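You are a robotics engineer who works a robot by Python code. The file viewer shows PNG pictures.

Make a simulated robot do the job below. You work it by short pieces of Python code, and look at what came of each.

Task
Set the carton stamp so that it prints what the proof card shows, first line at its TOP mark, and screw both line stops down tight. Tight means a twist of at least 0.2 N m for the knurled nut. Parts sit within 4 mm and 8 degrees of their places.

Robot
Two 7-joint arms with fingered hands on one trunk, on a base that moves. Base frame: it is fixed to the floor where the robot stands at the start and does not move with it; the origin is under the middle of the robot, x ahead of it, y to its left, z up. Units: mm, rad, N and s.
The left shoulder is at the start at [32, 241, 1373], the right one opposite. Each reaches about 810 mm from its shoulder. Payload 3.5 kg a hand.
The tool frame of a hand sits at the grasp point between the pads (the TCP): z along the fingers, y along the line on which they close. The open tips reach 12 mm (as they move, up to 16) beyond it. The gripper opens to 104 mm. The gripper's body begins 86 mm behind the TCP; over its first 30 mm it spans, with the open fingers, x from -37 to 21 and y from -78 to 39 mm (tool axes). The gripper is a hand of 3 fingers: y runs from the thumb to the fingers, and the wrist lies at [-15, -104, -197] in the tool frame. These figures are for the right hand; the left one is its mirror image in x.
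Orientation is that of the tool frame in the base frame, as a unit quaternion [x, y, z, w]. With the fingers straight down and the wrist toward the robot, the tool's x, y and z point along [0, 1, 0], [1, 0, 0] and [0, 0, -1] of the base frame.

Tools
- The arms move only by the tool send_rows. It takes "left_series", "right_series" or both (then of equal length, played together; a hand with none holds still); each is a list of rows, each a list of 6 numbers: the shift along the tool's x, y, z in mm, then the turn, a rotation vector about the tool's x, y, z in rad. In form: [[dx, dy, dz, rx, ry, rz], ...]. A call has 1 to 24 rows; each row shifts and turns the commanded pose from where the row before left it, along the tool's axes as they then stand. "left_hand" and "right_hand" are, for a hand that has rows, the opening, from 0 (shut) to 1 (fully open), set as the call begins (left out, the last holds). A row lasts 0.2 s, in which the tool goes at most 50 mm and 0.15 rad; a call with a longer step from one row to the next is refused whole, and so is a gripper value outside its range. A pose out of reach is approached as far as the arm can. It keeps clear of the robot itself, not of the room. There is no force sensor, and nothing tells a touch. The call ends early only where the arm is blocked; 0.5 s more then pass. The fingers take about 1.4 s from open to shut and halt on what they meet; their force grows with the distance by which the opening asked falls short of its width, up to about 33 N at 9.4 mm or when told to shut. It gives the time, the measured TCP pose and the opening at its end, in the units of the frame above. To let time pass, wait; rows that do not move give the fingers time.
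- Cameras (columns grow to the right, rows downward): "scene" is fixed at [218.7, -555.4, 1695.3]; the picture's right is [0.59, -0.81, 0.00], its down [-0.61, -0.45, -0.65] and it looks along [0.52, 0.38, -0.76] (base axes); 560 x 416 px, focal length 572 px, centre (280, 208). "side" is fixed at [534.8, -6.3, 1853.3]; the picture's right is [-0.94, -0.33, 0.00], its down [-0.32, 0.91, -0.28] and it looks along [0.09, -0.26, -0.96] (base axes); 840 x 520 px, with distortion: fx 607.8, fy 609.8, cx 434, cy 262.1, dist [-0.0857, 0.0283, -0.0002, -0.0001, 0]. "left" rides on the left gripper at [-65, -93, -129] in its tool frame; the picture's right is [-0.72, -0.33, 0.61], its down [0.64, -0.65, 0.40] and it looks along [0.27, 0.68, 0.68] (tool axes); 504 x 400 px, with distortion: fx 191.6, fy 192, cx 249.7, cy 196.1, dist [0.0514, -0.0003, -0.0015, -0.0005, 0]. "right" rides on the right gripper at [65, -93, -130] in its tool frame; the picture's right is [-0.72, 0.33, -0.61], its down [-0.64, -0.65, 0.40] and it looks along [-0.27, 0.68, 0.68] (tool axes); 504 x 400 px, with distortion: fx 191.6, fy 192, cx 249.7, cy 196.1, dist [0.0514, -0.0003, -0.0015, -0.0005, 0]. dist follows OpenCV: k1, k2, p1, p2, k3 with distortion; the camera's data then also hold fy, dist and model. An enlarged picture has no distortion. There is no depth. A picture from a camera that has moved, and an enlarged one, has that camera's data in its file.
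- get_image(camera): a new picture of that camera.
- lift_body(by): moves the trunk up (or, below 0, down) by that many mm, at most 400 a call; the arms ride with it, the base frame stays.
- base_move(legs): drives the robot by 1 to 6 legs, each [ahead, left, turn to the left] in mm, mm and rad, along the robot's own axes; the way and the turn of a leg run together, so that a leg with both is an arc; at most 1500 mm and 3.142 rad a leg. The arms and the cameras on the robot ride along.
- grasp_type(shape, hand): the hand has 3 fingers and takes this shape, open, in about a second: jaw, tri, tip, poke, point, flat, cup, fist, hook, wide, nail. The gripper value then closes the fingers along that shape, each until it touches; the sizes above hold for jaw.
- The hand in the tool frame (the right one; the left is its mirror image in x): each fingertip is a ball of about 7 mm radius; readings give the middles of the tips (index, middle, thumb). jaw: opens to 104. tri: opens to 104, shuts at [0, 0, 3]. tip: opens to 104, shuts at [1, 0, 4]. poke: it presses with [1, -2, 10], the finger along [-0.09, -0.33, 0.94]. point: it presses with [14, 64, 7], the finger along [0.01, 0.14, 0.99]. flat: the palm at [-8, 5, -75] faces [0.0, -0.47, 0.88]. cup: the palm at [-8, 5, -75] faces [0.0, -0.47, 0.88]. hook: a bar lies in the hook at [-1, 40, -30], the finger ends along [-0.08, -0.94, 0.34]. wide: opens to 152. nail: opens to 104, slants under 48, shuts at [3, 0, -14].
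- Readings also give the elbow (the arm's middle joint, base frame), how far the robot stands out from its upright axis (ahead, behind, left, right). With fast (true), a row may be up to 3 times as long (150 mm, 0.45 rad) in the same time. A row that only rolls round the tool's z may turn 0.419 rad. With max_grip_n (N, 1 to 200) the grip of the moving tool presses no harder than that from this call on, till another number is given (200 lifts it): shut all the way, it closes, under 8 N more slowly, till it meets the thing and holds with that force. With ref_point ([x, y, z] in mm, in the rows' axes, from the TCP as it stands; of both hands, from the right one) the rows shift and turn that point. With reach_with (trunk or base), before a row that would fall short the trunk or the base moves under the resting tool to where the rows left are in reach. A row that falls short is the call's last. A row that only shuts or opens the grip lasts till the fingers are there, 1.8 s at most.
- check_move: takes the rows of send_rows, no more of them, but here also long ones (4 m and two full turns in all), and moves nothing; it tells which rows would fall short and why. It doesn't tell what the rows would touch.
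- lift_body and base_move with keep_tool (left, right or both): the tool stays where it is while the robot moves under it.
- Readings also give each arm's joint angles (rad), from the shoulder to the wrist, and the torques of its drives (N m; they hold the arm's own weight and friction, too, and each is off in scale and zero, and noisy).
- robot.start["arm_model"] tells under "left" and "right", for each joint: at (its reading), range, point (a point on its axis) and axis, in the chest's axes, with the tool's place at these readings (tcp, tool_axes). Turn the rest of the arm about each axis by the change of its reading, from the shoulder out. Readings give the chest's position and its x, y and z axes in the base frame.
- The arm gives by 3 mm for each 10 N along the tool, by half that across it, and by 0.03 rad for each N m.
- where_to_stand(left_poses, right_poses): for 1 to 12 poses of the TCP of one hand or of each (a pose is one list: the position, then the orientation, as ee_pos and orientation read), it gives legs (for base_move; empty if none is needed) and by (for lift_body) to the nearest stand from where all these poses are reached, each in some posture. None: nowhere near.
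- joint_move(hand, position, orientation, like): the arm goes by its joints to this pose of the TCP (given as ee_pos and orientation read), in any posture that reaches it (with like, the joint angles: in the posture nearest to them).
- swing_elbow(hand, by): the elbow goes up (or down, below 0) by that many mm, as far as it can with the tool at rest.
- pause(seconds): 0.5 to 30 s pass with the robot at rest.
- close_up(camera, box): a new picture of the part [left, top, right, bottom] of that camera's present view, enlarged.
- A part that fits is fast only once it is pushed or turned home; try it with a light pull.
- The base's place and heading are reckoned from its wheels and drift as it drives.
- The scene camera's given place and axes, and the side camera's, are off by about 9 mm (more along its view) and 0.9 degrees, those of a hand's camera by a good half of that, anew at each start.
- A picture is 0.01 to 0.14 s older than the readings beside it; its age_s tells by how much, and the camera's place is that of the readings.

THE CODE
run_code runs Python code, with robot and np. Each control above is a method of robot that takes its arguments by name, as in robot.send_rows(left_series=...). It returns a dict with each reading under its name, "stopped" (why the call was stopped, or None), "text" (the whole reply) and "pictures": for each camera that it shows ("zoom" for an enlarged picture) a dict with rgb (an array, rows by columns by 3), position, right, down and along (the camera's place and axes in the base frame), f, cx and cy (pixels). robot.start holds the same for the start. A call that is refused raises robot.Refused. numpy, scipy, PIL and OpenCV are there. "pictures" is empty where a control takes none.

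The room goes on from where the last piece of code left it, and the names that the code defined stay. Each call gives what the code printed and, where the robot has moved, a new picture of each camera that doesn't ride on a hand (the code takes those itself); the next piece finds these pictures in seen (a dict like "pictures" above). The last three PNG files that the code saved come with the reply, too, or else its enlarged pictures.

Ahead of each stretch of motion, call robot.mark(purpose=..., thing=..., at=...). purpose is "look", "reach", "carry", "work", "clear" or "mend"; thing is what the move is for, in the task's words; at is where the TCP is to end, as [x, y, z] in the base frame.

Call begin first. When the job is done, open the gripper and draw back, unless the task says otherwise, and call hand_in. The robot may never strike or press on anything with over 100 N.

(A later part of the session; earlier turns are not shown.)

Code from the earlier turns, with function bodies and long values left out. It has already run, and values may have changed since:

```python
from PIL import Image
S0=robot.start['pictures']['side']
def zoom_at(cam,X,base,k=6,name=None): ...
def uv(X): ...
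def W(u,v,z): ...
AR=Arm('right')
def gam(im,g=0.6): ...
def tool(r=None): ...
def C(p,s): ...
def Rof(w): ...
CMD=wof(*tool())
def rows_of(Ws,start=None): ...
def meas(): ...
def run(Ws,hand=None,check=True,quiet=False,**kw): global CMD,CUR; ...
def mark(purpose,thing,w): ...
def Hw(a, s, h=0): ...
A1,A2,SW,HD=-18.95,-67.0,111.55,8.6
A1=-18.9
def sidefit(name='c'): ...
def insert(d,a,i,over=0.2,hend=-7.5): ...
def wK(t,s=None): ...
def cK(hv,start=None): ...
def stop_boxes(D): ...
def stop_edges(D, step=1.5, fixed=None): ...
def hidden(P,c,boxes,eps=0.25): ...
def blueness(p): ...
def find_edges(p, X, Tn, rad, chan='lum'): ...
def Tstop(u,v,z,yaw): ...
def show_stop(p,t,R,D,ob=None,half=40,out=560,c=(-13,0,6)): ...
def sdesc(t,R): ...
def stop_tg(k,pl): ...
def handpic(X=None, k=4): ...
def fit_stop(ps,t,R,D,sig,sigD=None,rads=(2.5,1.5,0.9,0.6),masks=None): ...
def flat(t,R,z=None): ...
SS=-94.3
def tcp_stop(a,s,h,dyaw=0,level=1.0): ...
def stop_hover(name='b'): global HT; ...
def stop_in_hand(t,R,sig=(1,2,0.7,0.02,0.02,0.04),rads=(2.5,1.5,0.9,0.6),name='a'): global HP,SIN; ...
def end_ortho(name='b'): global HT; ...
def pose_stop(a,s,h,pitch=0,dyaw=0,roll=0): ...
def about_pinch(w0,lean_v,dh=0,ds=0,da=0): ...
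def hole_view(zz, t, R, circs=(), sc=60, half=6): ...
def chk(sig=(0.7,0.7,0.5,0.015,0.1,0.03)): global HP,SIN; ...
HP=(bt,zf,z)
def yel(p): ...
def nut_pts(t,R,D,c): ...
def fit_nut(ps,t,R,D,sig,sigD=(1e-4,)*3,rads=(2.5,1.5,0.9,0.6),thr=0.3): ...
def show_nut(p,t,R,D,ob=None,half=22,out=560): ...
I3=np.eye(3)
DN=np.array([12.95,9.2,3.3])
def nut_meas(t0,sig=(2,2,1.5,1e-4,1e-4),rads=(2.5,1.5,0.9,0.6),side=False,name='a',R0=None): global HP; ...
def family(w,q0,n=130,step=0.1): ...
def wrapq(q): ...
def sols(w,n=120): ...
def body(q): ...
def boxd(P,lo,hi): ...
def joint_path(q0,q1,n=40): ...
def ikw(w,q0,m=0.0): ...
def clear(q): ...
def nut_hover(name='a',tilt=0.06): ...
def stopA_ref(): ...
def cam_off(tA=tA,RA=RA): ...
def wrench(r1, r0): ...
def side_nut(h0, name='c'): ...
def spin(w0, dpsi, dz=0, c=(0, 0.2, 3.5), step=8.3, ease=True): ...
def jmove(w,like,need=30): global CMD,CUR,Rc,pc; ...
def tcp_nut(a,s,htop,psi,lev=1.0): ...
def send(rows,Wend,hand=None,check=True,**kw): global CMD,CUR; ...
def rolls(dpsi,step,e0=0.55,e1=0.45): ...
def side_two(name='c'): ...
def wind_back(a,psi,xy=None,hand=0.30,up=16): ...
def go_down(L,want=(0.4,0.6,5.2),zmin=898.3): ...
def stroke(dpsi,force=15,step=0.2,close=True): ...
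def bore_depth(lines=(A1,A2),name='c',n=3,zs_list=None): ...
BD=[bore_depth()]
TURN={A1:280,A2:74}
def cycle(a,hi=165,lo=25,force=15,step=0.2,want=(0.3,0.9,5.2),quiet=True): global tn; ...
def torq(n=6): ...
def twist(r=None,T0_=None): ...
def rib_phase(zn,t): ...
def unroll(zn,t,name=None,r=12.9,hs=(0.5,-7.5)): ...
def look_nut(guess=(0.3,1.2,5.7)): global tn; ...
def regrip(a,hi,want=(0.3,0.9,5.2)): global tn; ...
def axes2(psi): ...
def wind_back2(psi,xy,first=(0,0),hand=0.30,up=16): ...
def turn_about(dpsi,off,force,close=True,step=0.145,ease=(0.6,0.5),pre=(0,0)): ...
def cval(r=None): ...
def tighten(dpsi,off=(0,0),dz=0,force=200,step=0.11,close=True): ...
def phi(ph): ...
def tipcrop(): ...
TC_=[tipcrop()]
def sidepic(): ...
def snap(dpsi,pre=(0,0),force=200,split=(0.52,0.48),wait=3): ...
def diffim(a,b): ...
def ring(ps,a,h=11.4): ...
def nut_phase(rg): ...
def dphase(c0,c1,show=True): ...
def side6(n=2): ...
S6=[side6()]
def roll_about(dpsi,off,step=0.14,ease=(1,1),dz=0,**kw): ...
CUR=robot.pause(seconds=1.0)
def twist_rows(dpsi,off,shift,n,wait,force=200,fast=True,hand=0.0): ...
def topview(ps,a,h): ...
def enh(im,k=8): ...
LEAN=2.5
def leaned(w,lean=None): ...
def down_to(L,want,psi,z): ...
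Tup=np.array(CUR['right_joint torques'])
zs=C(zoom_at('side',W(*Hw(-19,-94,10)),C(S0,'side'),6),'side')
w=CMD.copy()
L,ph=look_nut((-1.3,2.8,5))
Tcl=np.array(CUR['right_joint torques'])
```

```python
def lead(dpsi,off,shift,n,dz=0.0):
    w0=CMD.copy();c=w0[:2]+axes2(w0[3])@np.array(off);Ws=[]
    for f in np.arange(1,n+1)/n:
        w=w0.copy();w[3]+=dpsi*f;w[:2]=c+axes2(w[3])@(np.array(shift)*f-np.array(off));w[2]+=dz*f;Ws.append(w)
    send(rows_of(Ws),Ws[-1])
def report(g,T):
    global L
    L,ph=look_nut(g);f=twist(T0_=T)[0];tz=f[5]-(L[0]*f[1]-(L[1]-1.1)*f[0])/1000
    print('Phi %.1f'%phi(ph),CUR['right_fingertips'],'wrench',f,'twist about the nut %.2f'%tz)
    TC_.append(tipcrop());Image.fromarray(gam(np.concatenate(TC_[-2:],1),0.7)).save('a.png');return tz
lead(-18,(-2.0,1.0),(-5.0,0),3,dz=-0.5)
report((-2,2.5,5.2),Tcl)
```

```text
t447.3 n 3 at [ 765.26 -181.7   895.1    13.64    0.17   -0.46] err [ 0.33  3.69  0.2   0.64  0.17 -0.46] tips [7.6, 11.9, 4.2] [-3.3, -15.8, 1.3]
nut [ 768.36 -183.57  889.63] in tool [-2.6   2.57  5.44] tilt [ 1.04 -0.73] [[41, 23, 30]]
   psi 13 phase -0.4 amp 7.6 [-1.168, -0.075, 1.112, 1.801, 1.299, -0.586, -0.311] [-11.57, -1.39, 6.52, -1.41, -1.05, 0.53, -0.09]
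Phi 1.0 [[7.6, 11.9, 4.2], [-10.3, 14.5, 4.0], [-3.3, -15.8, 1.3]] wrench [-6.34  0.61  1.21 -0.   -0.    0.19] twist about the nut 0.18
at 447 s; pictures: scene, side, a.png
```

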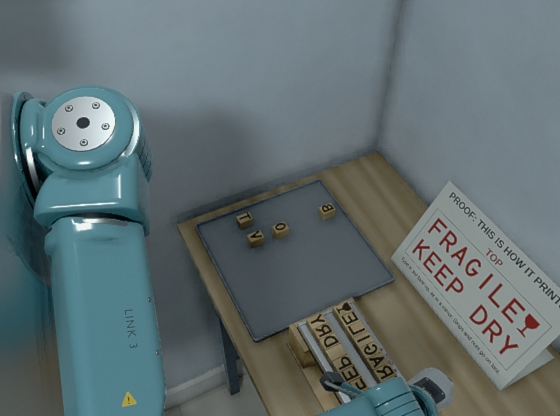

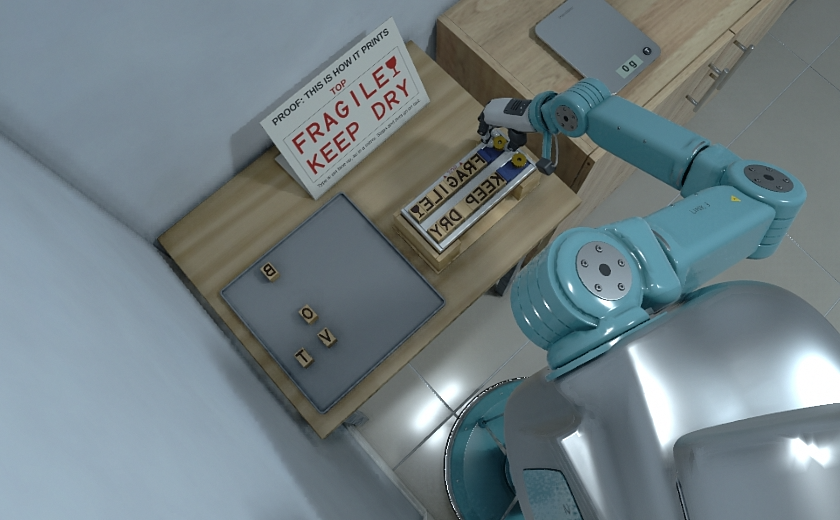

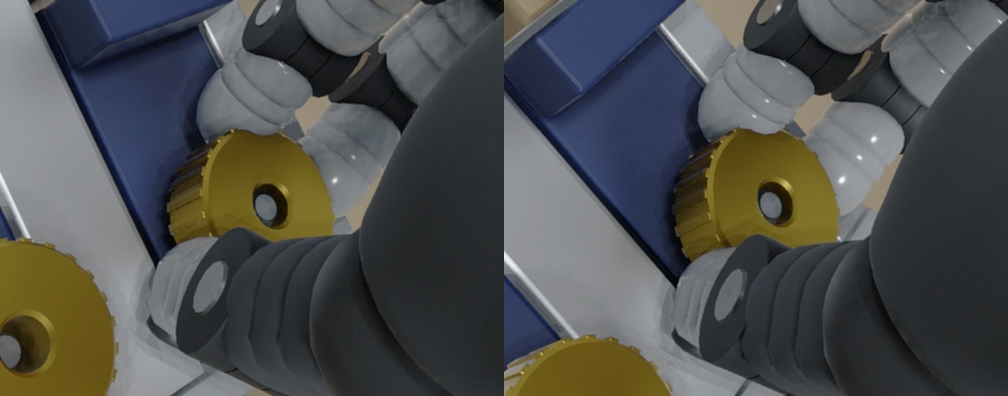

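```python
Tg=np.array(CUR['right_joint torques']);S6.append(side6())
w=CMD.copy();c=w[:2]+axes2(w[3])@np.array([2.5,1.0]);Ws=[]
for d in (-13,-24):
    x=w.copy();x[3]+=d;x[:2]=c-axes2(x[3])@np.array([2.5,1.0]);x[2]-=0.3*d/-24;Ws.append(x)
send(rows_of(Ws),Ws[-1],fast=True)
report((-2.6,2.5,5.4),Tcl);print(twist(T0_=Tg)[0])
```

```text
t448.2 n 2 at [ 765.87 -180.48  895.3    -9.84   -0.18   -0.44] err [ 1.98  4.51  0.7   1.16 -0.18 -0.44] tips [7.6, 11.9, 4.2] [-6.7, -15.2, 1.5]
nut [ 767.99 -184.26  890.06] in tool [-3.41  2.72  5.21] tilt [ 0.58 -0.59] [[45, 30, 30]]
   psi -11 phase 7.1 amp 8.7 [-1.061, -0.148, 1.147, 1.953, 0.679, -0.726, 0.464] [-11.39, -2.38, 6.12, -1.54, -1.29, -0.9, 0.04]
Phi 1.9 [[7.6, 11.9, 4.2], [-11.4, 14.9, 3.1], [-6.7, -15.2, 1.5]] wrench [-5.74  1.14  1.49 -0.   -0.01  0.33] twist about the nut 0.32
[-0.02 -2.7  -0.74  0.   -0.02  0.2 ]
at 448 s; pictures: scene, side, a.png
```

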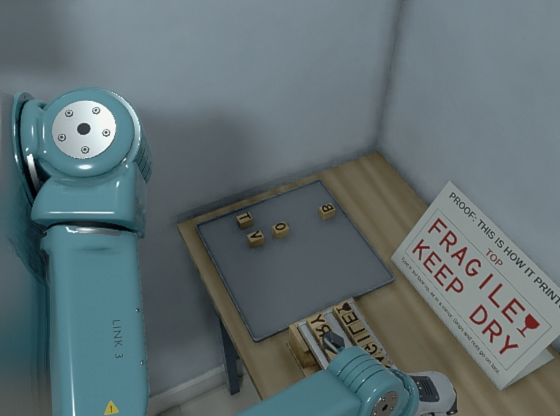

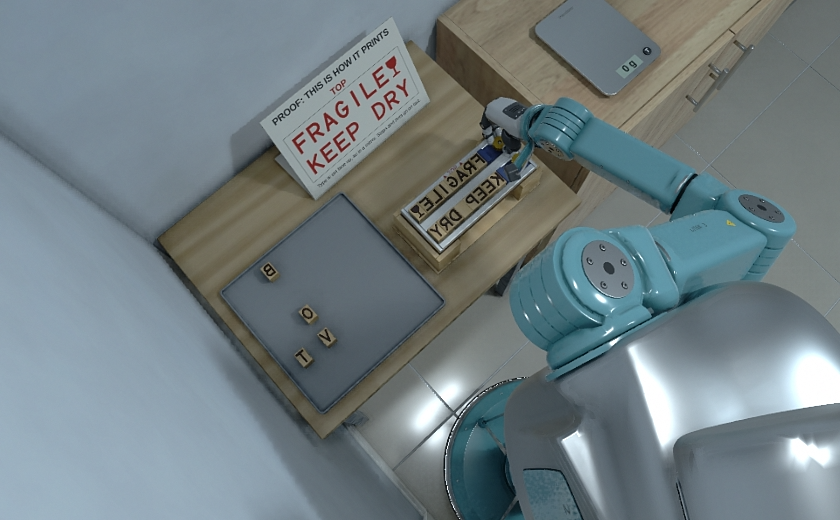

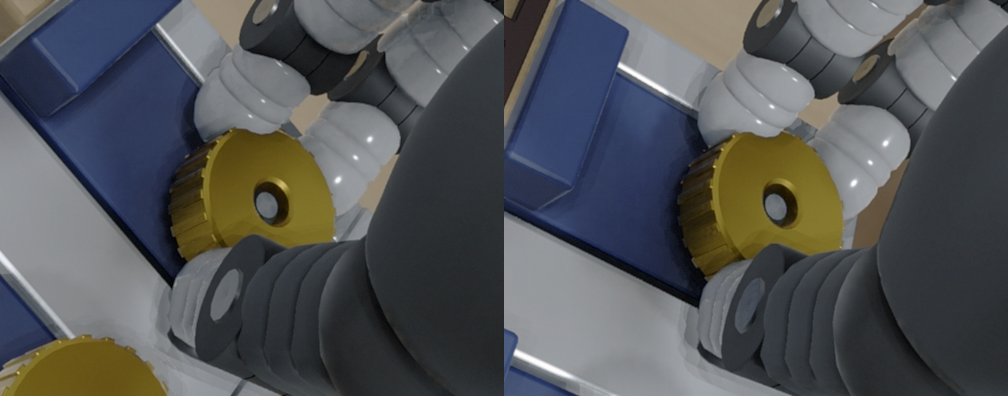

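```python
Th=np.array(CUR['right_joint torques']);qh=np.array(CUR['right_joint angles']);Lh=L.copy();yawh=meas()[3]
w=CMD.copy();w[:2]+=axes2(w[3])@[4.6,0.3];w[2]+=1.0
mark('clear','knurled nut of line 1',w)
send(list(rows_of([w]))+[[0]*6],w,hand=0.265,check=False)
f=-twist(T0_=Th)[0];print('load before release',f,'twist about the nut %.2f'%(f[5]-(Lh[0]*f[1]-(Lh[1]-1.1)*f[0])/1000),'yaw sprang',meas()[3]-yawh)
print(Th,CUR['right_joint torques'],np.array(CUR['right_joint angles'])-qh)
L,ph=look_nut((-2,2.5,6));print('Phi',phi(ph),CUR['right_fingertips'])
TC_.append(tipcrop());Image.fromarray(gam(np.concatenate(TC_[-2:],1),0.7)).save('a.png')
r=CUR;p_,R_,ps,ax=AR.fk(np.array(r['right_joint angles']));p_=p_+R_@[0,0,3.5];J=np.r_[np.cross(ax,(p_-ps)/1000).T,ax.T];print(np.round(J.T@np.kron(np.eye(2),R_),3))
```

```text
t449.1 n 2 at [ 765.7  -181.02  895.2   -10.6     0.     -0.  ] err [ 0.64 -0.49 -0.4   0.4   0.   -0.  ] tips [7.8, 18.0, 3.6] [-7.1, -19.9, 2.1]
load before release [-7.1   0.53  0.07 -0.   -0.    0.29] twist about the nut 0.28 yaw sprang -0.7686594251207417
[-11.39  -2.38   6.12  -1.54  -1.29  -0.9    0.04] [-8.48, -0.04, 4.37, 1.48, -0.13, -0.09, 0.07] [-0.02  0.01 -0.03  0.   -0.04  0.01  0.06]
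nut [ 767.96 -184.92  889.71] in tool [-3.42  2.94  5.49] tilt [ 0.29 -0.21] [[65, 30, 30]]
   psi -11 phase 6.3 amp 9.2 [-1.082, -0.136, 1.121, 1.958, 0.644, -0.721, 0.524] [-8.48, -0.04, 4.37, 1.48, -0.13, -0.09, 0.07]
Phi 1.9539298127409275 [[7.8, 18.0, 3.6], [-12.9, 19.2, 2.7], [-7.1, -19.9, 2.1]]
[[ 0.42  0.04  0.15 -0.09  1.    0.  ]
 [ 0.28  0.34 -0.14 -0.42 -0.04 -0.91]
 [-0.23  0.3  -0.33 -0.88 -0.21  0.42]
 [ 0.4   0.07 -0.2  -0.47  0.39 -0.79]
 [ 0.16 -0.06  0.02  0.33  0.91  0.26]
 [ 0.11  0.17 -0.1  -0.87  0.4  -0.3 ]
 [ 0.04  0.01 -0.01  0.    0.6   0.8 ]]
at 449 s; pictures: scene, side, a.png
```

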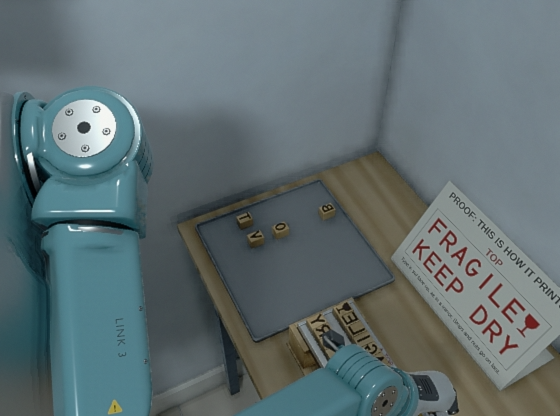

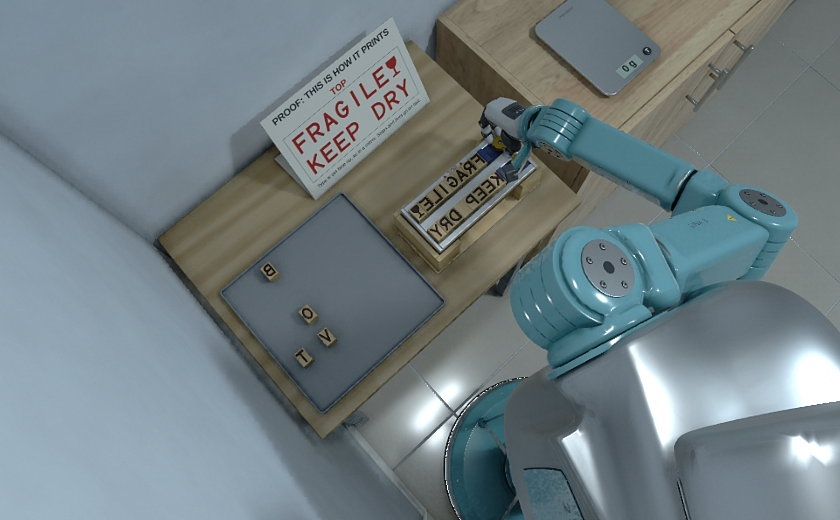

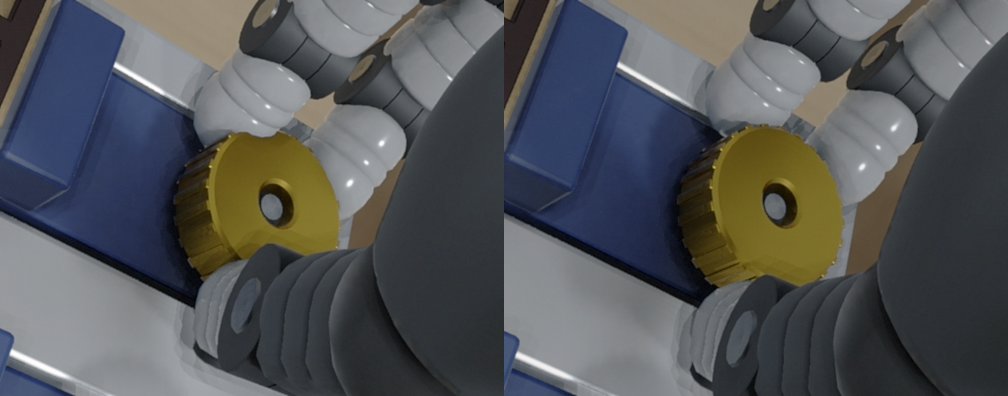

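```python
OFF=np.array([-2.0,1.2])            # true place of a nut's axis in the jaw grip
zs=side6();t2,_,_,_,inf=fit_nut([zs[0]],W(*Hw(A2-0.4,SS,15.4)),I3,DN+[0.2,-1,0],(2,2,0.001,1e-4,1e-4));print(uv(t2),inf,Hw(-67.4,-93.4,0))
N2=np.array([766.6,-181.8])+(Hw(A2,SS,0)-Hw(A1,SS,0))[:2];print(N2)
def at_nut(c,psi,z): return np.r_[c-axes2(psi)@OFF,z,psi,0,0]
def ease(n):
    v=np.minimum(1,np.minimum(np.arange(n)+0.6,n-np.arange(n)-0.4)/1.2);return np.cumsum(v)/v.sum()
c1=CMD[:2]+axes2(CMD[3])@OFF;Ws=[CMD+np.r_[axes2(CMD[3])@[0,0.7],6,0,0,0],CMD+np.r_[axes2(CMD[3])@[0,0.7],17,2,0,0]]
for f in ease(10):Ws.append(at_nut(c1+(N2-c1)*min(1,f*1.5),-9+169*f,917+4*np.sin(np.pi*min(1,f*1.3+0.2))))
rows=rows_of(Ws);print(np.round(np.array(rows),2))
t=robot.check_move(right_series=[[float(x) for x in r] for r in rows]+[[0,0,17.0,0,0,0],[0,0,0,0,0,float(np.radians(172))]])['text'];print(t[:300])
```

```text
[ 717.45 -184.08  895.13] [[23, 0, 0]] [ 717.32 -182.52  879.73]
[ 718.51 -182.56]
[[  0.     0.7   -6.     0.     0.     0.  ]
 [  0.     0.   -11.     0.     0.    -0.03]
 [ -0.84  -4.98  -7.42   0.     0.    -0.16]
 [ -0.41  -8.47  -0.84   0.     0.    -0.33]
 [  2.12  -8.02  -0.06   0.     0.    -0.33]
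 [  4.38  -6.79   0.73   0.     0.    -0.33]
 [  6.12  -4.89   1.38   0.     0.    -0.33]
 [  7.15  -2.53   1.75   0.     0.    -0.33]
 [  3.44  -0.27   0.07   0.     0.    -0.33]
 [ -0.49  -0.58   0.     0.     0.    -0.33]
 [ -0.49  -0.58   0.     0.     0.    -0.33]
 [ -0.22  -0.31   0.     0.     0.    -0.16]]
every row is in reach
right fingertips at the last pose, as now bent (base frame): [[569.0, -503.0, 896.0], [559.0, -520.0, 896.0], [531.0, -491.0, 897.0]]
at 449 s; pictures: scene, side, 2130_zoom.png, 2131_zoom.png
```

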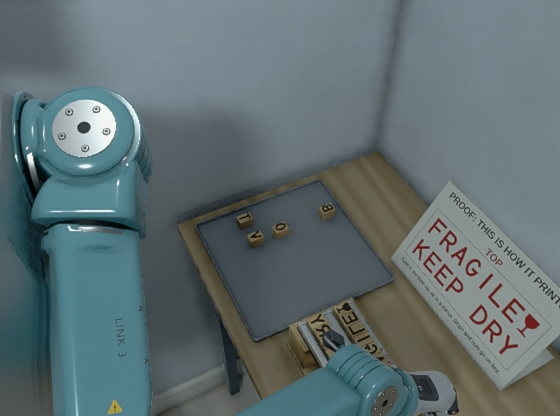

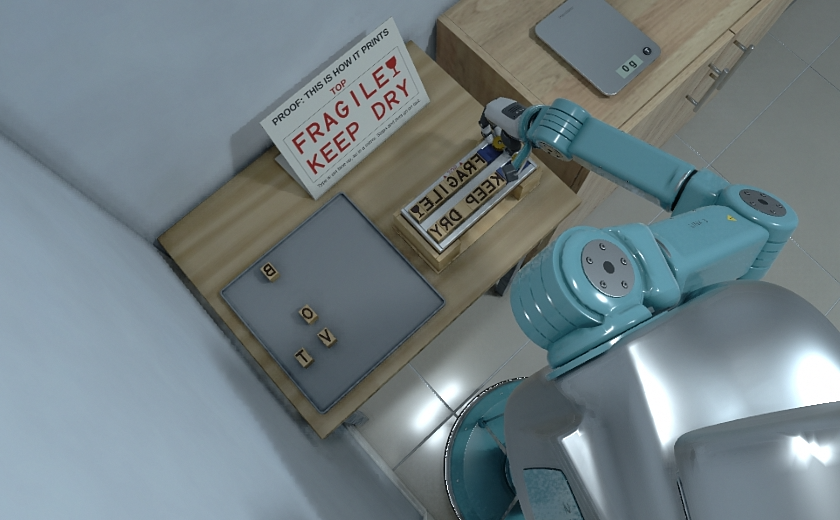

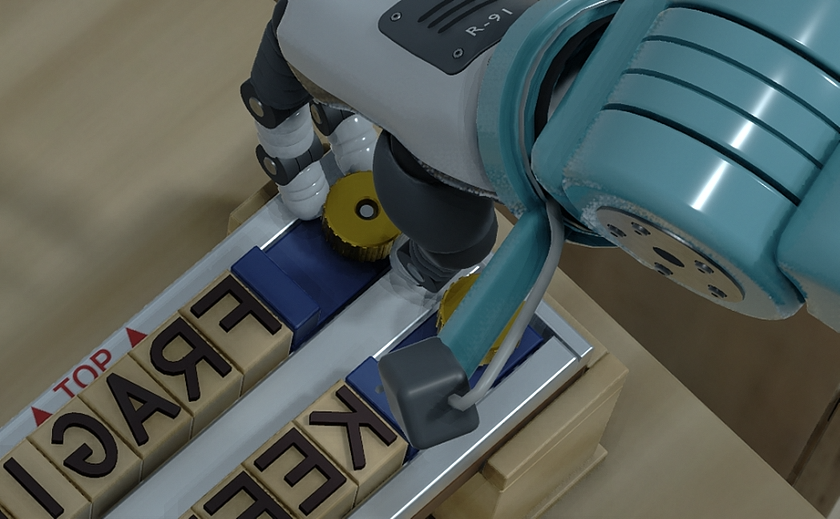

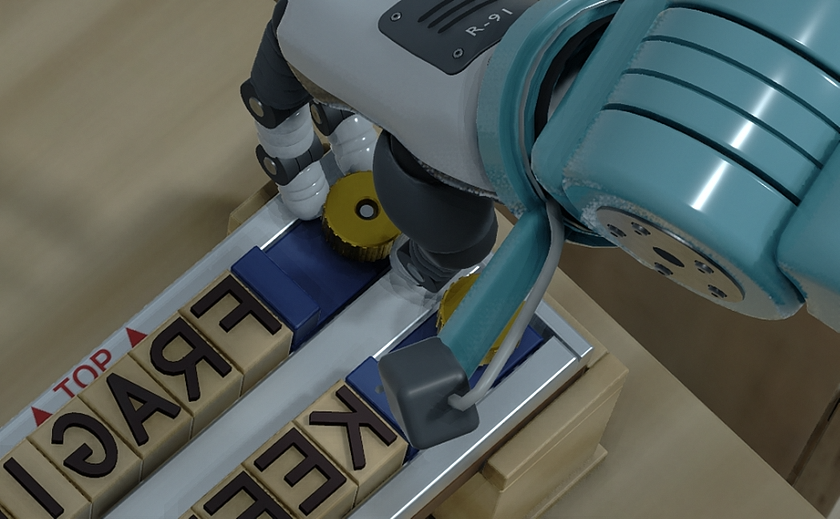

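```python
Ws[0][2]+=1;Ws[1][2]+=2
mark('reach','knurled nut of line 2',[N2[0],N2[1],900.3])
send(rows_of(Ws),Ws[-1],hand=0.31,fast=True)
print(CUR['right_fingertips'],CUR['right_joint angles'])
L,ph=look_nut((-2,2,21.9));print('Phi',phi(ph))
Image.fromarray(gam(HP[2]['rgb'],0.7)).resize((1008,800),Image.BICUBIC).save('b.png')
```

```text
t452.0 n 12 at [ 719.71 -185.28  914.7   160.37    0.09   -0.08] err [ 0.76 -0.44 -2.3   0.37  0.09 -0.08] tips [6.3, 22.9, 3.5] [1.2, -24.1, 2.8]
[[6.3, 22.9, 3.5], [-11.2, 22.5, 3.4], [1.2, -24.1, 2.8]] [-1.089, 0.407, 1.161, 1.408, 1.489, -1.881, -2.686]
nut [ 717.   -181.64  893.65] in tool [-2.5   3.73 21.06] tilt [-1.98 -0.87] [[61, 38, 30]]
   psi 160 phase -5.9 amp 10.8 [-1.089, 0.407, 1.161, 1.408, 1.489, -1.881, -2.686] [-8.71, 2.98, 4.96, 1.62, 0.33, -0.68, 0.1]
Phi 13.686483806943471
at 452 s; pictures: scene, side, b.png
```

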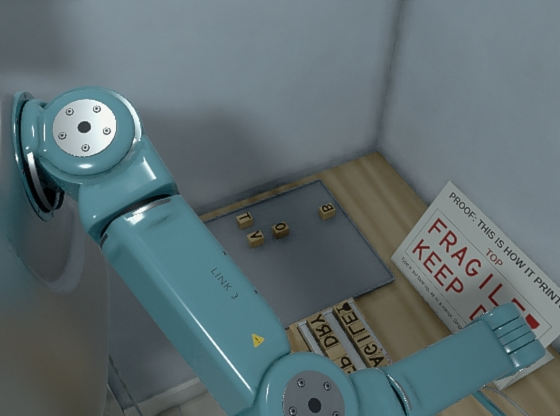

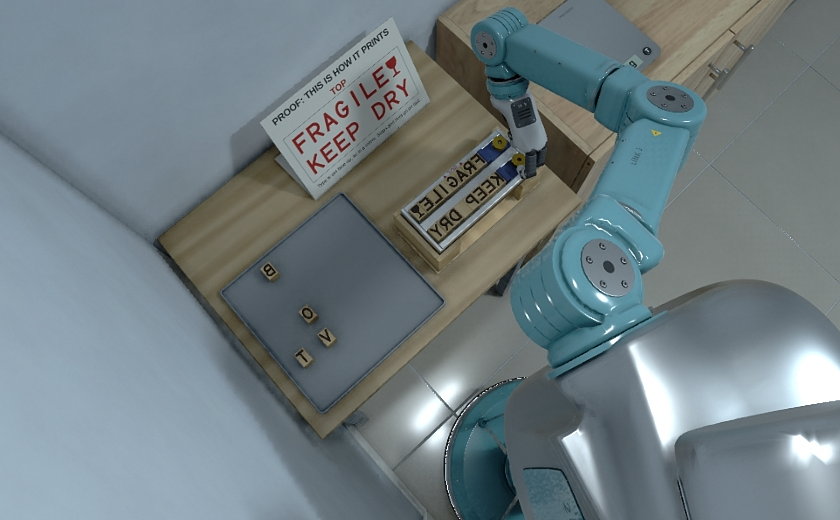

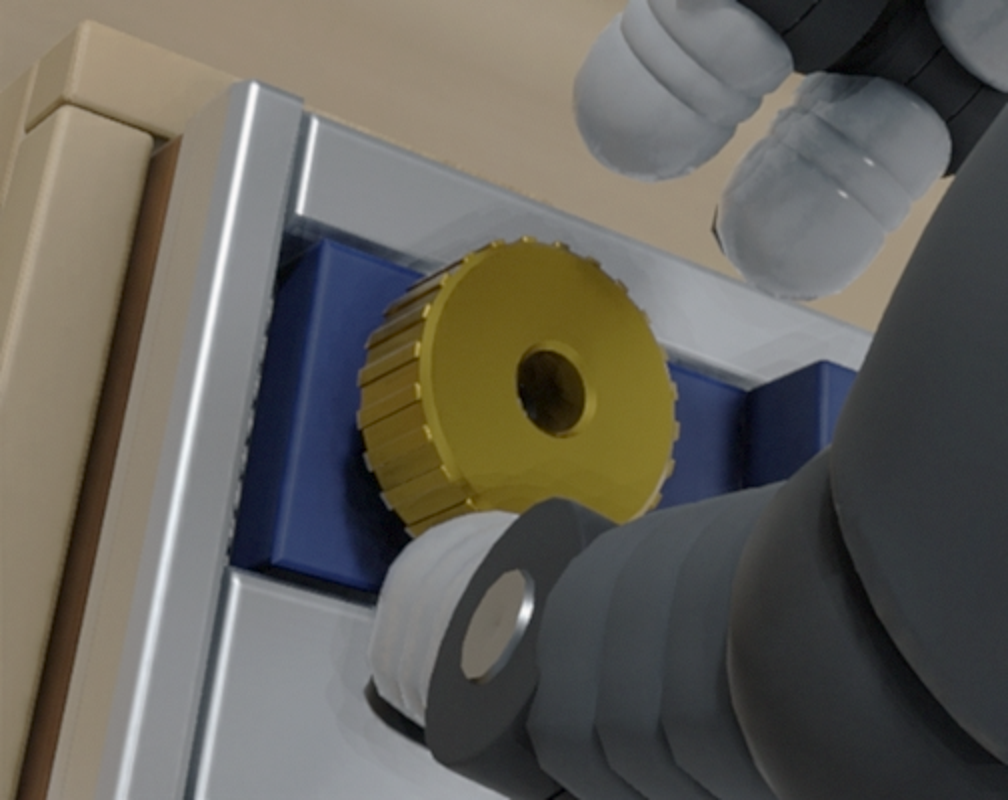

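```python
p,R=tool();N2=CMD[:2]+axes2(CMD[3])@(L[:2]-[-0.5,1.1]);print(N2)
Z2=901.2;t=at_nut(N2,160,Z2);h=CMD[2]-Z2
run([t+[0,0,h*0.62,0,0,0],t+[0,0,h*0.15,0,0,0],t],check=False)
L,ph=look_nut((-1.7,2.3,5.6));print('Phi',phi(ph));PH=[phi(ph)]
Image.fromarray(gam(HP[2]['rgb'],0.7)).save('b.png')
def spin(lo,force=12,step=0.25,fix=(0,0)):
    global N2
    N2=N2+axes2(CMD[3])@np.array(fix);hi=CMD[3];z=CMD[2];n=int(np.ceil(np.radians(hi-lo)/step))+1
    Ws=[at_nut(N2,hi,z)]*2+[at_nut(N2,hi+(lo-hi)*f,z-(hi-lo)*f/360) for f in ease(n)]
    send(rows_of(Ws),Ws[-1],hand=0.0,max_grip_n=force,fast=True);TURN[A2]+=hi-lo
err=L[:2]-[0.3,1.1]-OFF;print('err',err)
if np.linalg.norm(err)>2.5:raise RuntimeError('look first')
mark('work','knurled nut of line 2',CMD)
spin(-10,fix=err*0.6)
L,ph=look_nut((-1.7,2.5,5.8));print('Phi',phi(ph),'expected',(PH[-1]+170)%15,CUR['right_fingertips'],'c',cval());PH.append(phi(ph))
Image.fromarray(gam(HP[2]['rgb'],0.7)).save('a.png')
```

```text
[ 717.16 -182.06]
t453.0 n 3 at [ 718.68 -185.03  899.    160.15    0.17   -0.15] err [ 1.07 -0.68 -2.2   0.15  0.17 -0.15] w 31.5 [6.3, 22.9, 3.5] [1.2, -24.1, 2.8]
nut [ 717.58 -182.16  894.45] in tool [-2.33  1.99  4.57] tilt [-1.02 -0.69] [[59, 40, 29]]
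   psi 160 phase -6.1 amp 11.1 [-1.061, 0.408, 1.127, 1.372, 1.466, -1.854, -2.705] [-7.96, 4.03, 4.67, 1.38, 0.2, -0.51, 0.09]
Phi 13.706713839708385
err [-0.63 -0.31]
t457.3 n 15 at [ 718.12 -179.68  900.2    -9.73   -0.45   -0.24] err [ 1.5  -0.08 -0.53  0.27 -0.45 -0.24] tips [6.9, 14.2, 3.6] [-0.1, -16.9, 2.9]
nut [ 719.54 -184.17  894.53] in tool [-4.22  2.12  5.66] tilt [ 1.47 -0.89] [[37, 16, 30]]
   psi -10 phase 0.0 amp 3.8 [-1.066, -0.323, 1.161, 2.058, 0.698, -0.707, 0.361] [-10.64, -0.15, 5.54, 2.89, -0.36, 0.31, 0.05]
Phi 9.754088068970068 expected 3.706713839708385 [[6.9, 14.2, 3.6], [-11.1, 16.0, 3.5], [-0.1, -16.9, 2.9]] c 0.10642
at 457 s; pictures: scene, side, b.png, a.png
```

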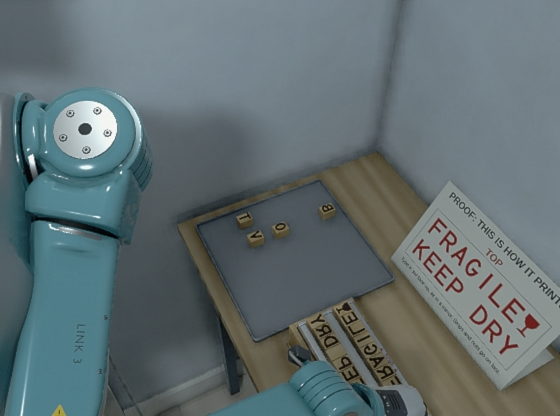

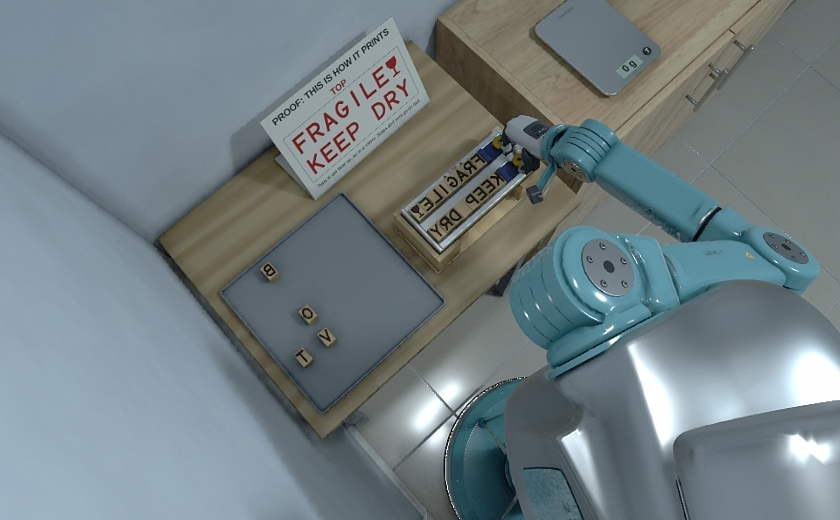

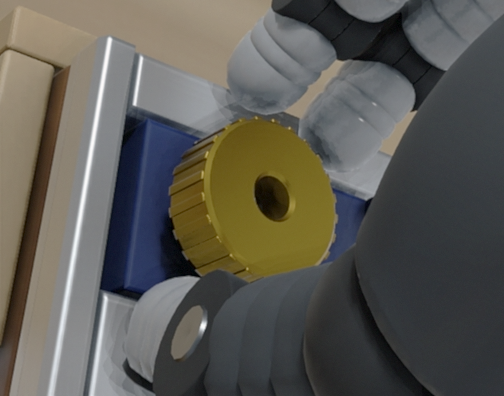

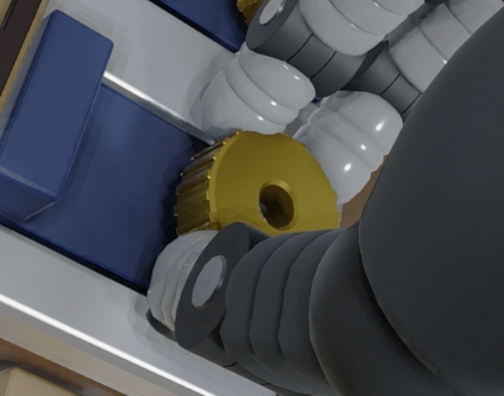

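```python
def rewind(z,hi=160,hand=0.31):
    lo=CMD[3];z0=CMD[2];top=max(z0+13,911);c=CMD[:2]+axes2(lo)@OFF;n=int(np.ceil(np.radians(hi-lo)/0.37))+1;fs=ease(n)
    Ws=[CMD.copy(),at_nut(c,lo,z0+(top-z0)*0.55)]
    for i,f in enumerate(fs):Ws.append(at_nut(c+(N2-c)*f,lo+(hi-lo)*f,top if i<n-1 else top-2))
    Ws+=[at_nut(N2,hi,z+(top-z)*0.42),at_nut(N2,hi,z+(top-z)*0.08),at_nut(N2,hi,z)]
    send(rows_of(Ws),Ws[-1],hand=hand,fast=True)
def check_and_spin(lo,force=12):
    global L
    L,ph=look_nut((-1.9,2.2,5.5));PH.append(phi(ph));err=L[:2]-[0.3,1.1]-OFF;print('Phi',PH[-1],'err',err,CUR['right_fingertips']);HB2.append(HP[2]['rgb'])
    if np.linalg.norm(err)>2.8 or L[2]>8.5:raise RuntimeError('look first')
    spin(lo,force,fix=err*0.5)
    L,ph=look_nut((-2.5,2.5,5.8));print('end',CUR['right_fingertips'],'turned',TURN[A2])
HB2=[]
Z2-=0.2;rewind(Z2);check_and_spin(25)
BD.append(bore_depth())
Image.fromarray(gam(np.concatenate([HB2[-1],HP[2]['rgb']],1),0.7)).save('a.png')
```

```text
t461.6 n 15 at [ 718.28 -185.36  899.4   160.52    0.09   -0.08] err [ 0.38 -1.29 -1.6   0.52  0.09 -0.08] tips [5.7, 22.9, 3.8] [-0.7, -23.9, 3.2]
nut [ 716.91 -182.92  894.46] in tool [-1.83  2.09  4.94] tilt [-1.49 -0.38] [[60, 41, 29]]
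   psi 160 phase 6.9 amp 11.3 [-1.08, 0.417, 1.114, 1.375, 1.491, -1.838, -2.705] [-7.8, 3.08, 4.85, 1.29, 0.24, -0.49, 0.06]
Phi 11.383252220183863 err [-0.13 -0.21] [[5.7, 22.9, 3.8], [-11.1, 22.8, 4.2], [-0.7, -23.9, 3.2]]
t466.0 n 13 at [ 716.37 -181.73  900.4    25.27   -0.07   -0.22] err [ 0.73 -1.29 -0.23  0.27 -0.07 -0.22] tips [7.4, 14.0, 3.9] [-0.5, -16.6, 1.6]
nut [ 719.21 -183.02  894.35] in tool [-2.4   2.    6.05] tilt [ 1.91 -0.18] [[38, 19, 30]]
   psi 25 phase 0.4 amp 8.2 [-1.161, -0.211, 1.166, 1.829, 1.559, -0.698, -0.787] [-11.19, -0.31, 6.19, 2.51, 0.5, 0.22, 0.09]
end [[7.4, 14.0, 3.9], [-11.4, 14.4, 3.1], [-0.5, -16.6, 1.6]] turned 379.0
line -18.9 stud edge 0.49 rims -2.02 4.30  -> height index -1.18 [[10, 4, 0]]
line -67.0 stud edge -0.13 rims -3.40 3.45  -> height index -0.29 [[43, 10, 30]]
at 466 s; pictures: scene, side, c.png, a.png
```

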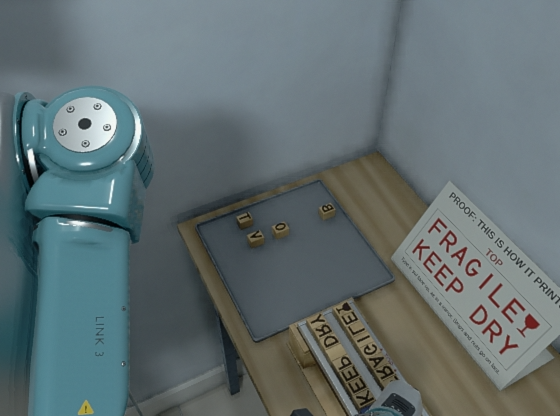

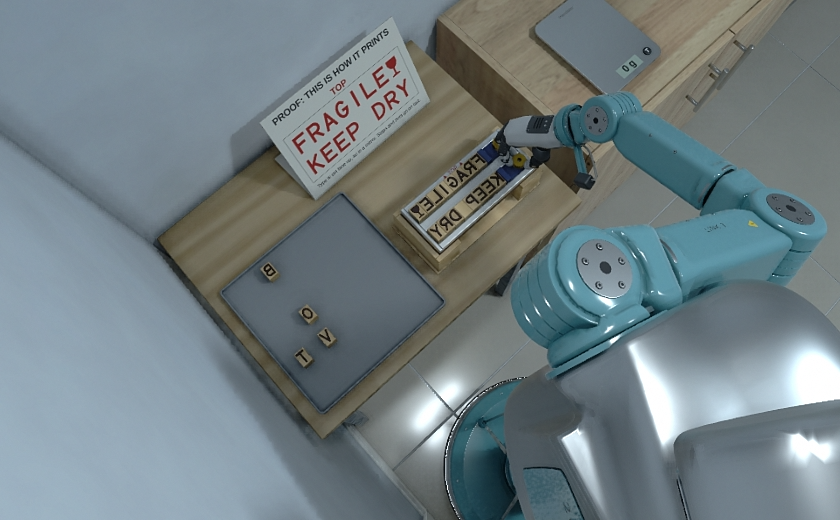

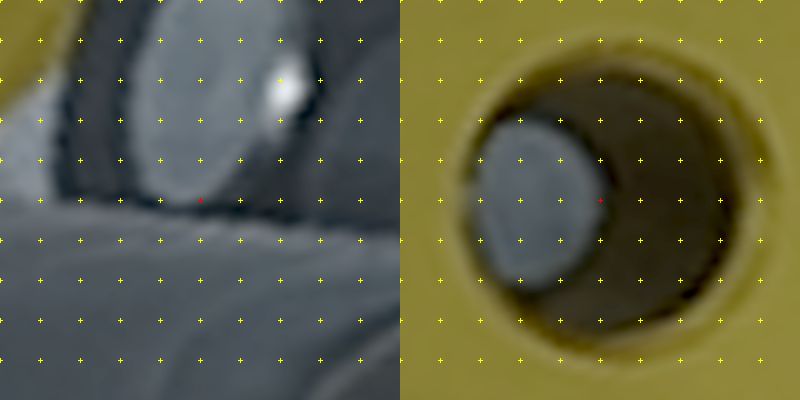

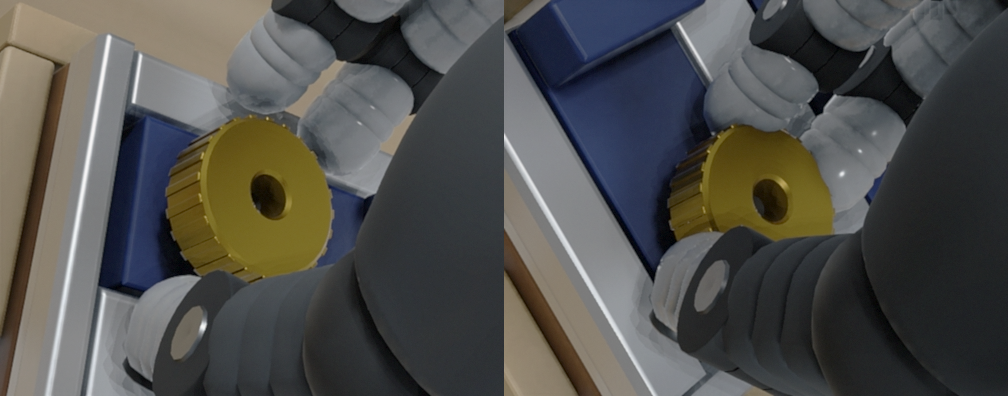

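```python
Z2=900.7
for k in range(2):
    rewind(Z2);check_and_spin(-10);Z2-=0.47
Image.fromarray(gam(np.concatenate([HB2[-2],HB2[-1],HP[2]['rgb']],1),0.7)).save('a.png')
```

```text
t469.9 n 13 at [ 718.77 -184.99  900.4   160.41    0.41   -0.05] err [ 0.74 -0.95 -0.3   0.41  0.41 -0.05] tips [6.4, 24.4, 4.3] [0.3, -24.1, 3.2]
nut [ 717.74 -182.82  893.69] in tool [-1.71  1.65  6.72] tilt [-1.51  0.13] [[59, 36, 30]]
   psi 160 phase 2.5 amp 10.8 [-1.084, 0.419, 1.114, 1.377, 1.492, -1.84, -2.702] [-8.65, 2.94, 5.1, 1.59, 0.29, -0.61, 0.03]
Phi 7.065549976644348 err [-0.01 -0.65] [[6.4, 24.4, 4.3], [-10.5, 23.9, 4.6], [0.3, -24.1, 3.2]]
t474.5 n 15 at [ 716.49 -180.65  900.9    -9.68   -0.13   -0.19] err [-0.57 -0.98  0.67  0.32 -0.13 -0.19] tips [5.9, 16.2, 3.5] [0.1, -15.9, 2.0]
nut [ 717.75 -183.34  893.95] in tool [-2.46  1.68  6.95] tilt [ 1.3  -1.41] [[28, 16, 30]]
   psi -10 phase 7.3 amp 9.5 [-1.073, -0.325, 1.161, 2.061, 0.705, -0.709, 0.36] [-8.92, -0.25, 4.68, 3.47, 0.32, 0.24, 0.1]
end [[5.9, 16.2, 3.5], [-10.8, 16.4, 3.7], [0.1, -15.9, 2.0]] turned 549.0
t478.7 n 15 at [ 718.74 -183.65  902.3   160.15    0.01   -0.16] err [ 0.41  0.49  2.07  0.15  0.01 -0.16] tips [5.5, 22.2, 4.5] [0.2, -24.4, 3.0]
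nut [ 717.4  -181.81  895.4 ] in tool [-1.26  1.88  6.91] tilt [-1.92 -0.5 ] [[59, 39, 29]]
   psi 160 phase -1.6 amp 12.1 [-1.075, 0.41, 1.127, 1.381, 1.482, -1.848, -2.7] [-7.8, 3.23, 4.78, 1.29, 0.23, -0.5, 0.09]
Phi 3.264153899257508 err [ 0.44 -0.42] [[5.5, 22.2, 4.5], [-10.5, 23.2, 3.8], [0.2, -24.4, 3.0]]
t483.3 n 15 at [ 717.48 -181.26  900.2    -9.94   -0.04   -0.25] err [ 0.31 -1.31  0.44  0.06 -0.04 -0.25] tips [6.3, 14.5, 5.1] [-0.5, -17.0, 3.6]
nut [ 718.54 -183.15  892.88] in tool [-1.71  1.37  7.31] tilt [ 1.35 -1.26] [[27, 16, 30]]
   psi -10 phase -2.8 amp 11.9 [-1.075, -0.321, 1.162, 2.059, 0.71, -0.712, 0.363] [-10.56, 0.34, 5.51, 2.72, -0.37, 0.3, 0.03]
end [[6.3, 14.5, 5.1], [-11.0, 14.6, 3.7], [-0.5, -17.0, 3.6]] turned 719.0
at 483 s; pictures: scene, side, a.png
```

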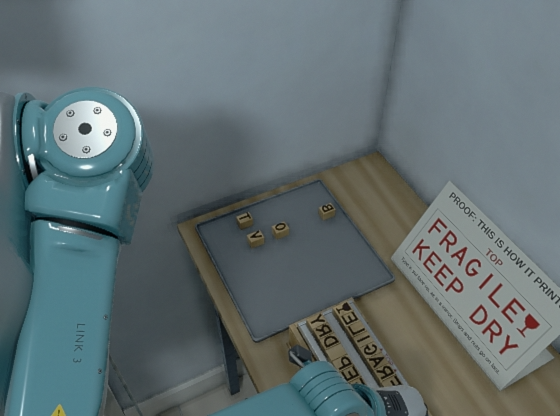

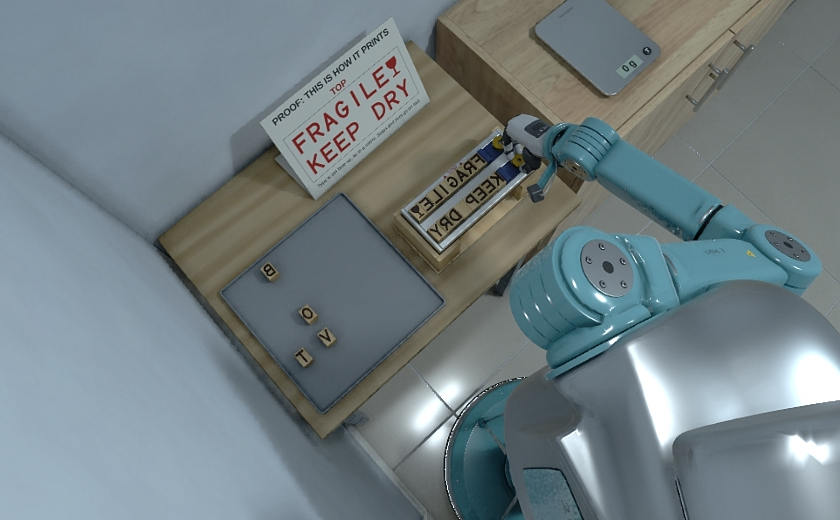

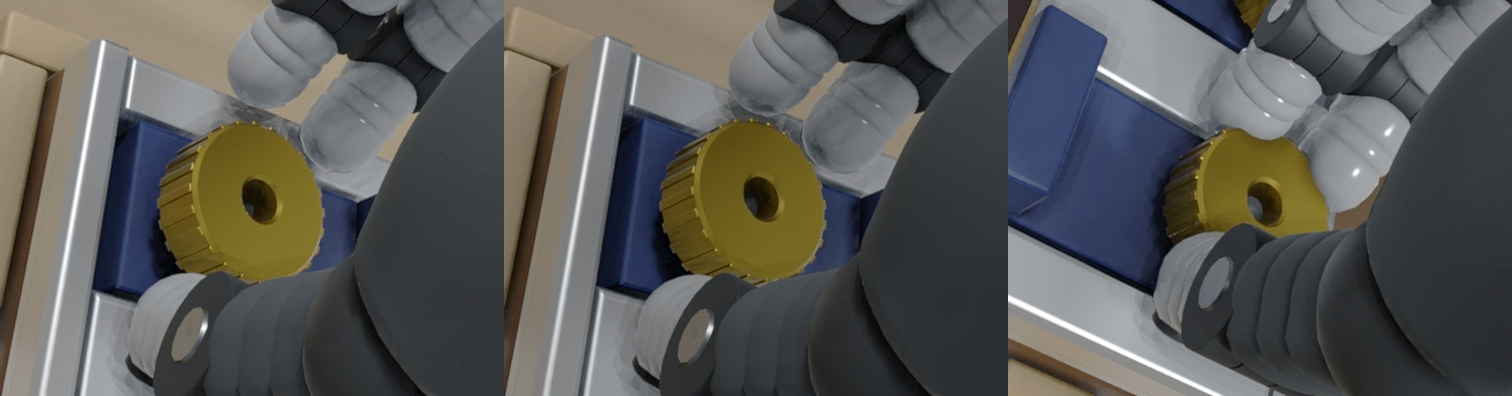

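```python
Z2=898.8
for k in range(3):
    rewind(Z2);check_and_spin(-10);Z2-=0.47
    if CUR['right_fingertips'][2][0]<-3.5:print('thumb lags');break
Image.fromarray(gam(np.concatenate([HB2[-2],HB2[-1],HP[2]['rgb']],1),0.7)).save('a.png')
```

```text
t487.6 n 15 at [ 719.64 -186.    899.4   160.15    0.     -0.  ] err [ 1.18 -1.58  0.6   0.15  0.   -0.  ] tips [5.7, 22.7, 4.5] [-0.5, -24.4, 3.2]
nut [ 717.98 -182.43  893.1 ] in tool [-2.8   2.77  6.3 ] tilt [-1.52 -0.69] [[58, 37, 30]]
   psi 160 phase 4.3 amp 10.0 [-1.075, 0.415, 1.119, 1.37, 1.482, -1.841, -2.704] [-7.67, 3.22, 4.84, 1.2, 0.2, -0.52, 0.05]
Phi 9.097689695498559 err [-1.1   0.47] [[5.7, 22.7, 4.5], [-10.8, 22.5, 3.4], [-0.5, -24.4, 3.2]]
t492.3 n 15 at [ 718.87 -179.17  900.2   -10.09   -0.04   -0.25] err [ 1.73  0.18  1.87 -0.09 -0.04 -0.25] tips [6.0, 15.0, 4.0] [1.2, -16.3, 1.2]
nut [ 720.19 -183.01  893.46] in tool [-3.57  1.97  6.73] tilt [ 1.58 -0.8 ] [[27, 13, 29]]
   psi -10 phase 2.8 amp 8.5 [-1.058, -0.325, 1.171, 2.059, 0.702, -0.721, 0.356] [-10.81, -0.63, 6.79, 2.29, -0.68, 0.27, 0.01]
end [[6.0, 15.0, 4.0], [-11.8, 15.9, 4.3], [1.2, -16.3, 1.2]] turned 889.0
t496.5 n 15 at [ 719.58 -185.69  900.2   160.15   -0.09    0.08] err [ 1.16 -1.87  1.87  0.15 -0.09  0.08] tips [5.5, 23.1, 5.3] [-0.6, -24.3, 2.4]
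nut [ 718.52 -182.58  893.5 ] in tool [-2.57  2.07  6.69] tilt [-2.14 -0.61] [[55, 36, 30]]
   psi 160 phase -6.5 amp 13.3 [-1.075, 0.414, 1.124, 1.375, 1.48, -1.845, -2.7] [-7.92, 4.0, 4.79, 1.29, 0.22, -0.51, 0.1]
Phi 13.385333113758918 err [-0.87 -0.23] [[5.5, 23.1, 5.3], [-11.3, 23.4, 3.8], [-0.6, -24.3, 2.4]]
t501.1 n 15 at [ 717.78 -180.53  899.7    -9.84    0.23    0.12] err [ 0.38 -1.55  1.84  0.16  0.23  0.12] tips [6.0, 14.9, 3.8] [0.0, -16.7, 1.6]
nut [ 718.88 -183.29  892.5 ] in tool [-2.5   1.58  7.2 ] tilt [ 1.29 -1.22] [[25, 16, 29]]
   psi -10 phase 2.0 amp 7.6 [-1.072, -0.314, 1.159, 2.058, 0.693, -0.719, 0.374] [-9.03, 0.17, 5.41, 3.25, -0.16, 0.4, 0.03]
end [[6.0, 14.9, 3.8], [-10.1, 14.8, 3.8], [0.0, -16.7, 1.6]] turned 1059.0
t505.4 n 15 at [ 719.93 -185.05  901.2   160.01    0.09   -0.08] err [ 1.25 -1.6   3.34  0.01  0.09 -0.08] tips [5.9, 23.7, 4.0] [0.9, -23.8, 3.4]
nut [ 718.58 -182.24  893.71] in tool [-2.18  2.22  7.49] tilt [-2.2  -0.77] [[57, 38, 30]]
   psi 160 phase -6.3 amp 14.1 [-1.068, 0.415, 1.129, 1.365, 1.477, -1.855, -2.707] [-8.27, 3.65, 5.0, 1.88, 0.27, -0.53, 0.12]
Phi 13.67556766582996 err [-0.48 -0.08] [[5.9, 23.7, 4.0], [-10.6, 22.9, 4.3], [0.9, -23.8, 3.4]]
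t509.9 n 15 at [ 719.67 -180.9   900.1    -9.84   -0.09    0.07] err [ 2.15 -2.13  2.71  0.16 -0.09  0.07] tips [7.3, 13.9, 3.6] [0.0, -17.4, 3.3]
nut [ 720.23 -183.79  892.6 ] in tool [-2.75  1.03  7.5 ] tilt [ 2.48 -1.48] [[26, 16, 22]]
   psi -10 phase 0.4 amp 10.2 [-1.066, -0.319, 1.162, 2.061, 0.691, -0.716, 0.37] [-9.81, 0.2, 6.32, 3.0, -0.22, 0.64, 0.06]
end [[7.3, 13.9, 3.6], [-11.1, 16.7, 3.1], [0.0, -17.4, 3.3]] turned 1229.0
at 510 s; pictures: scene, side, a.png
```

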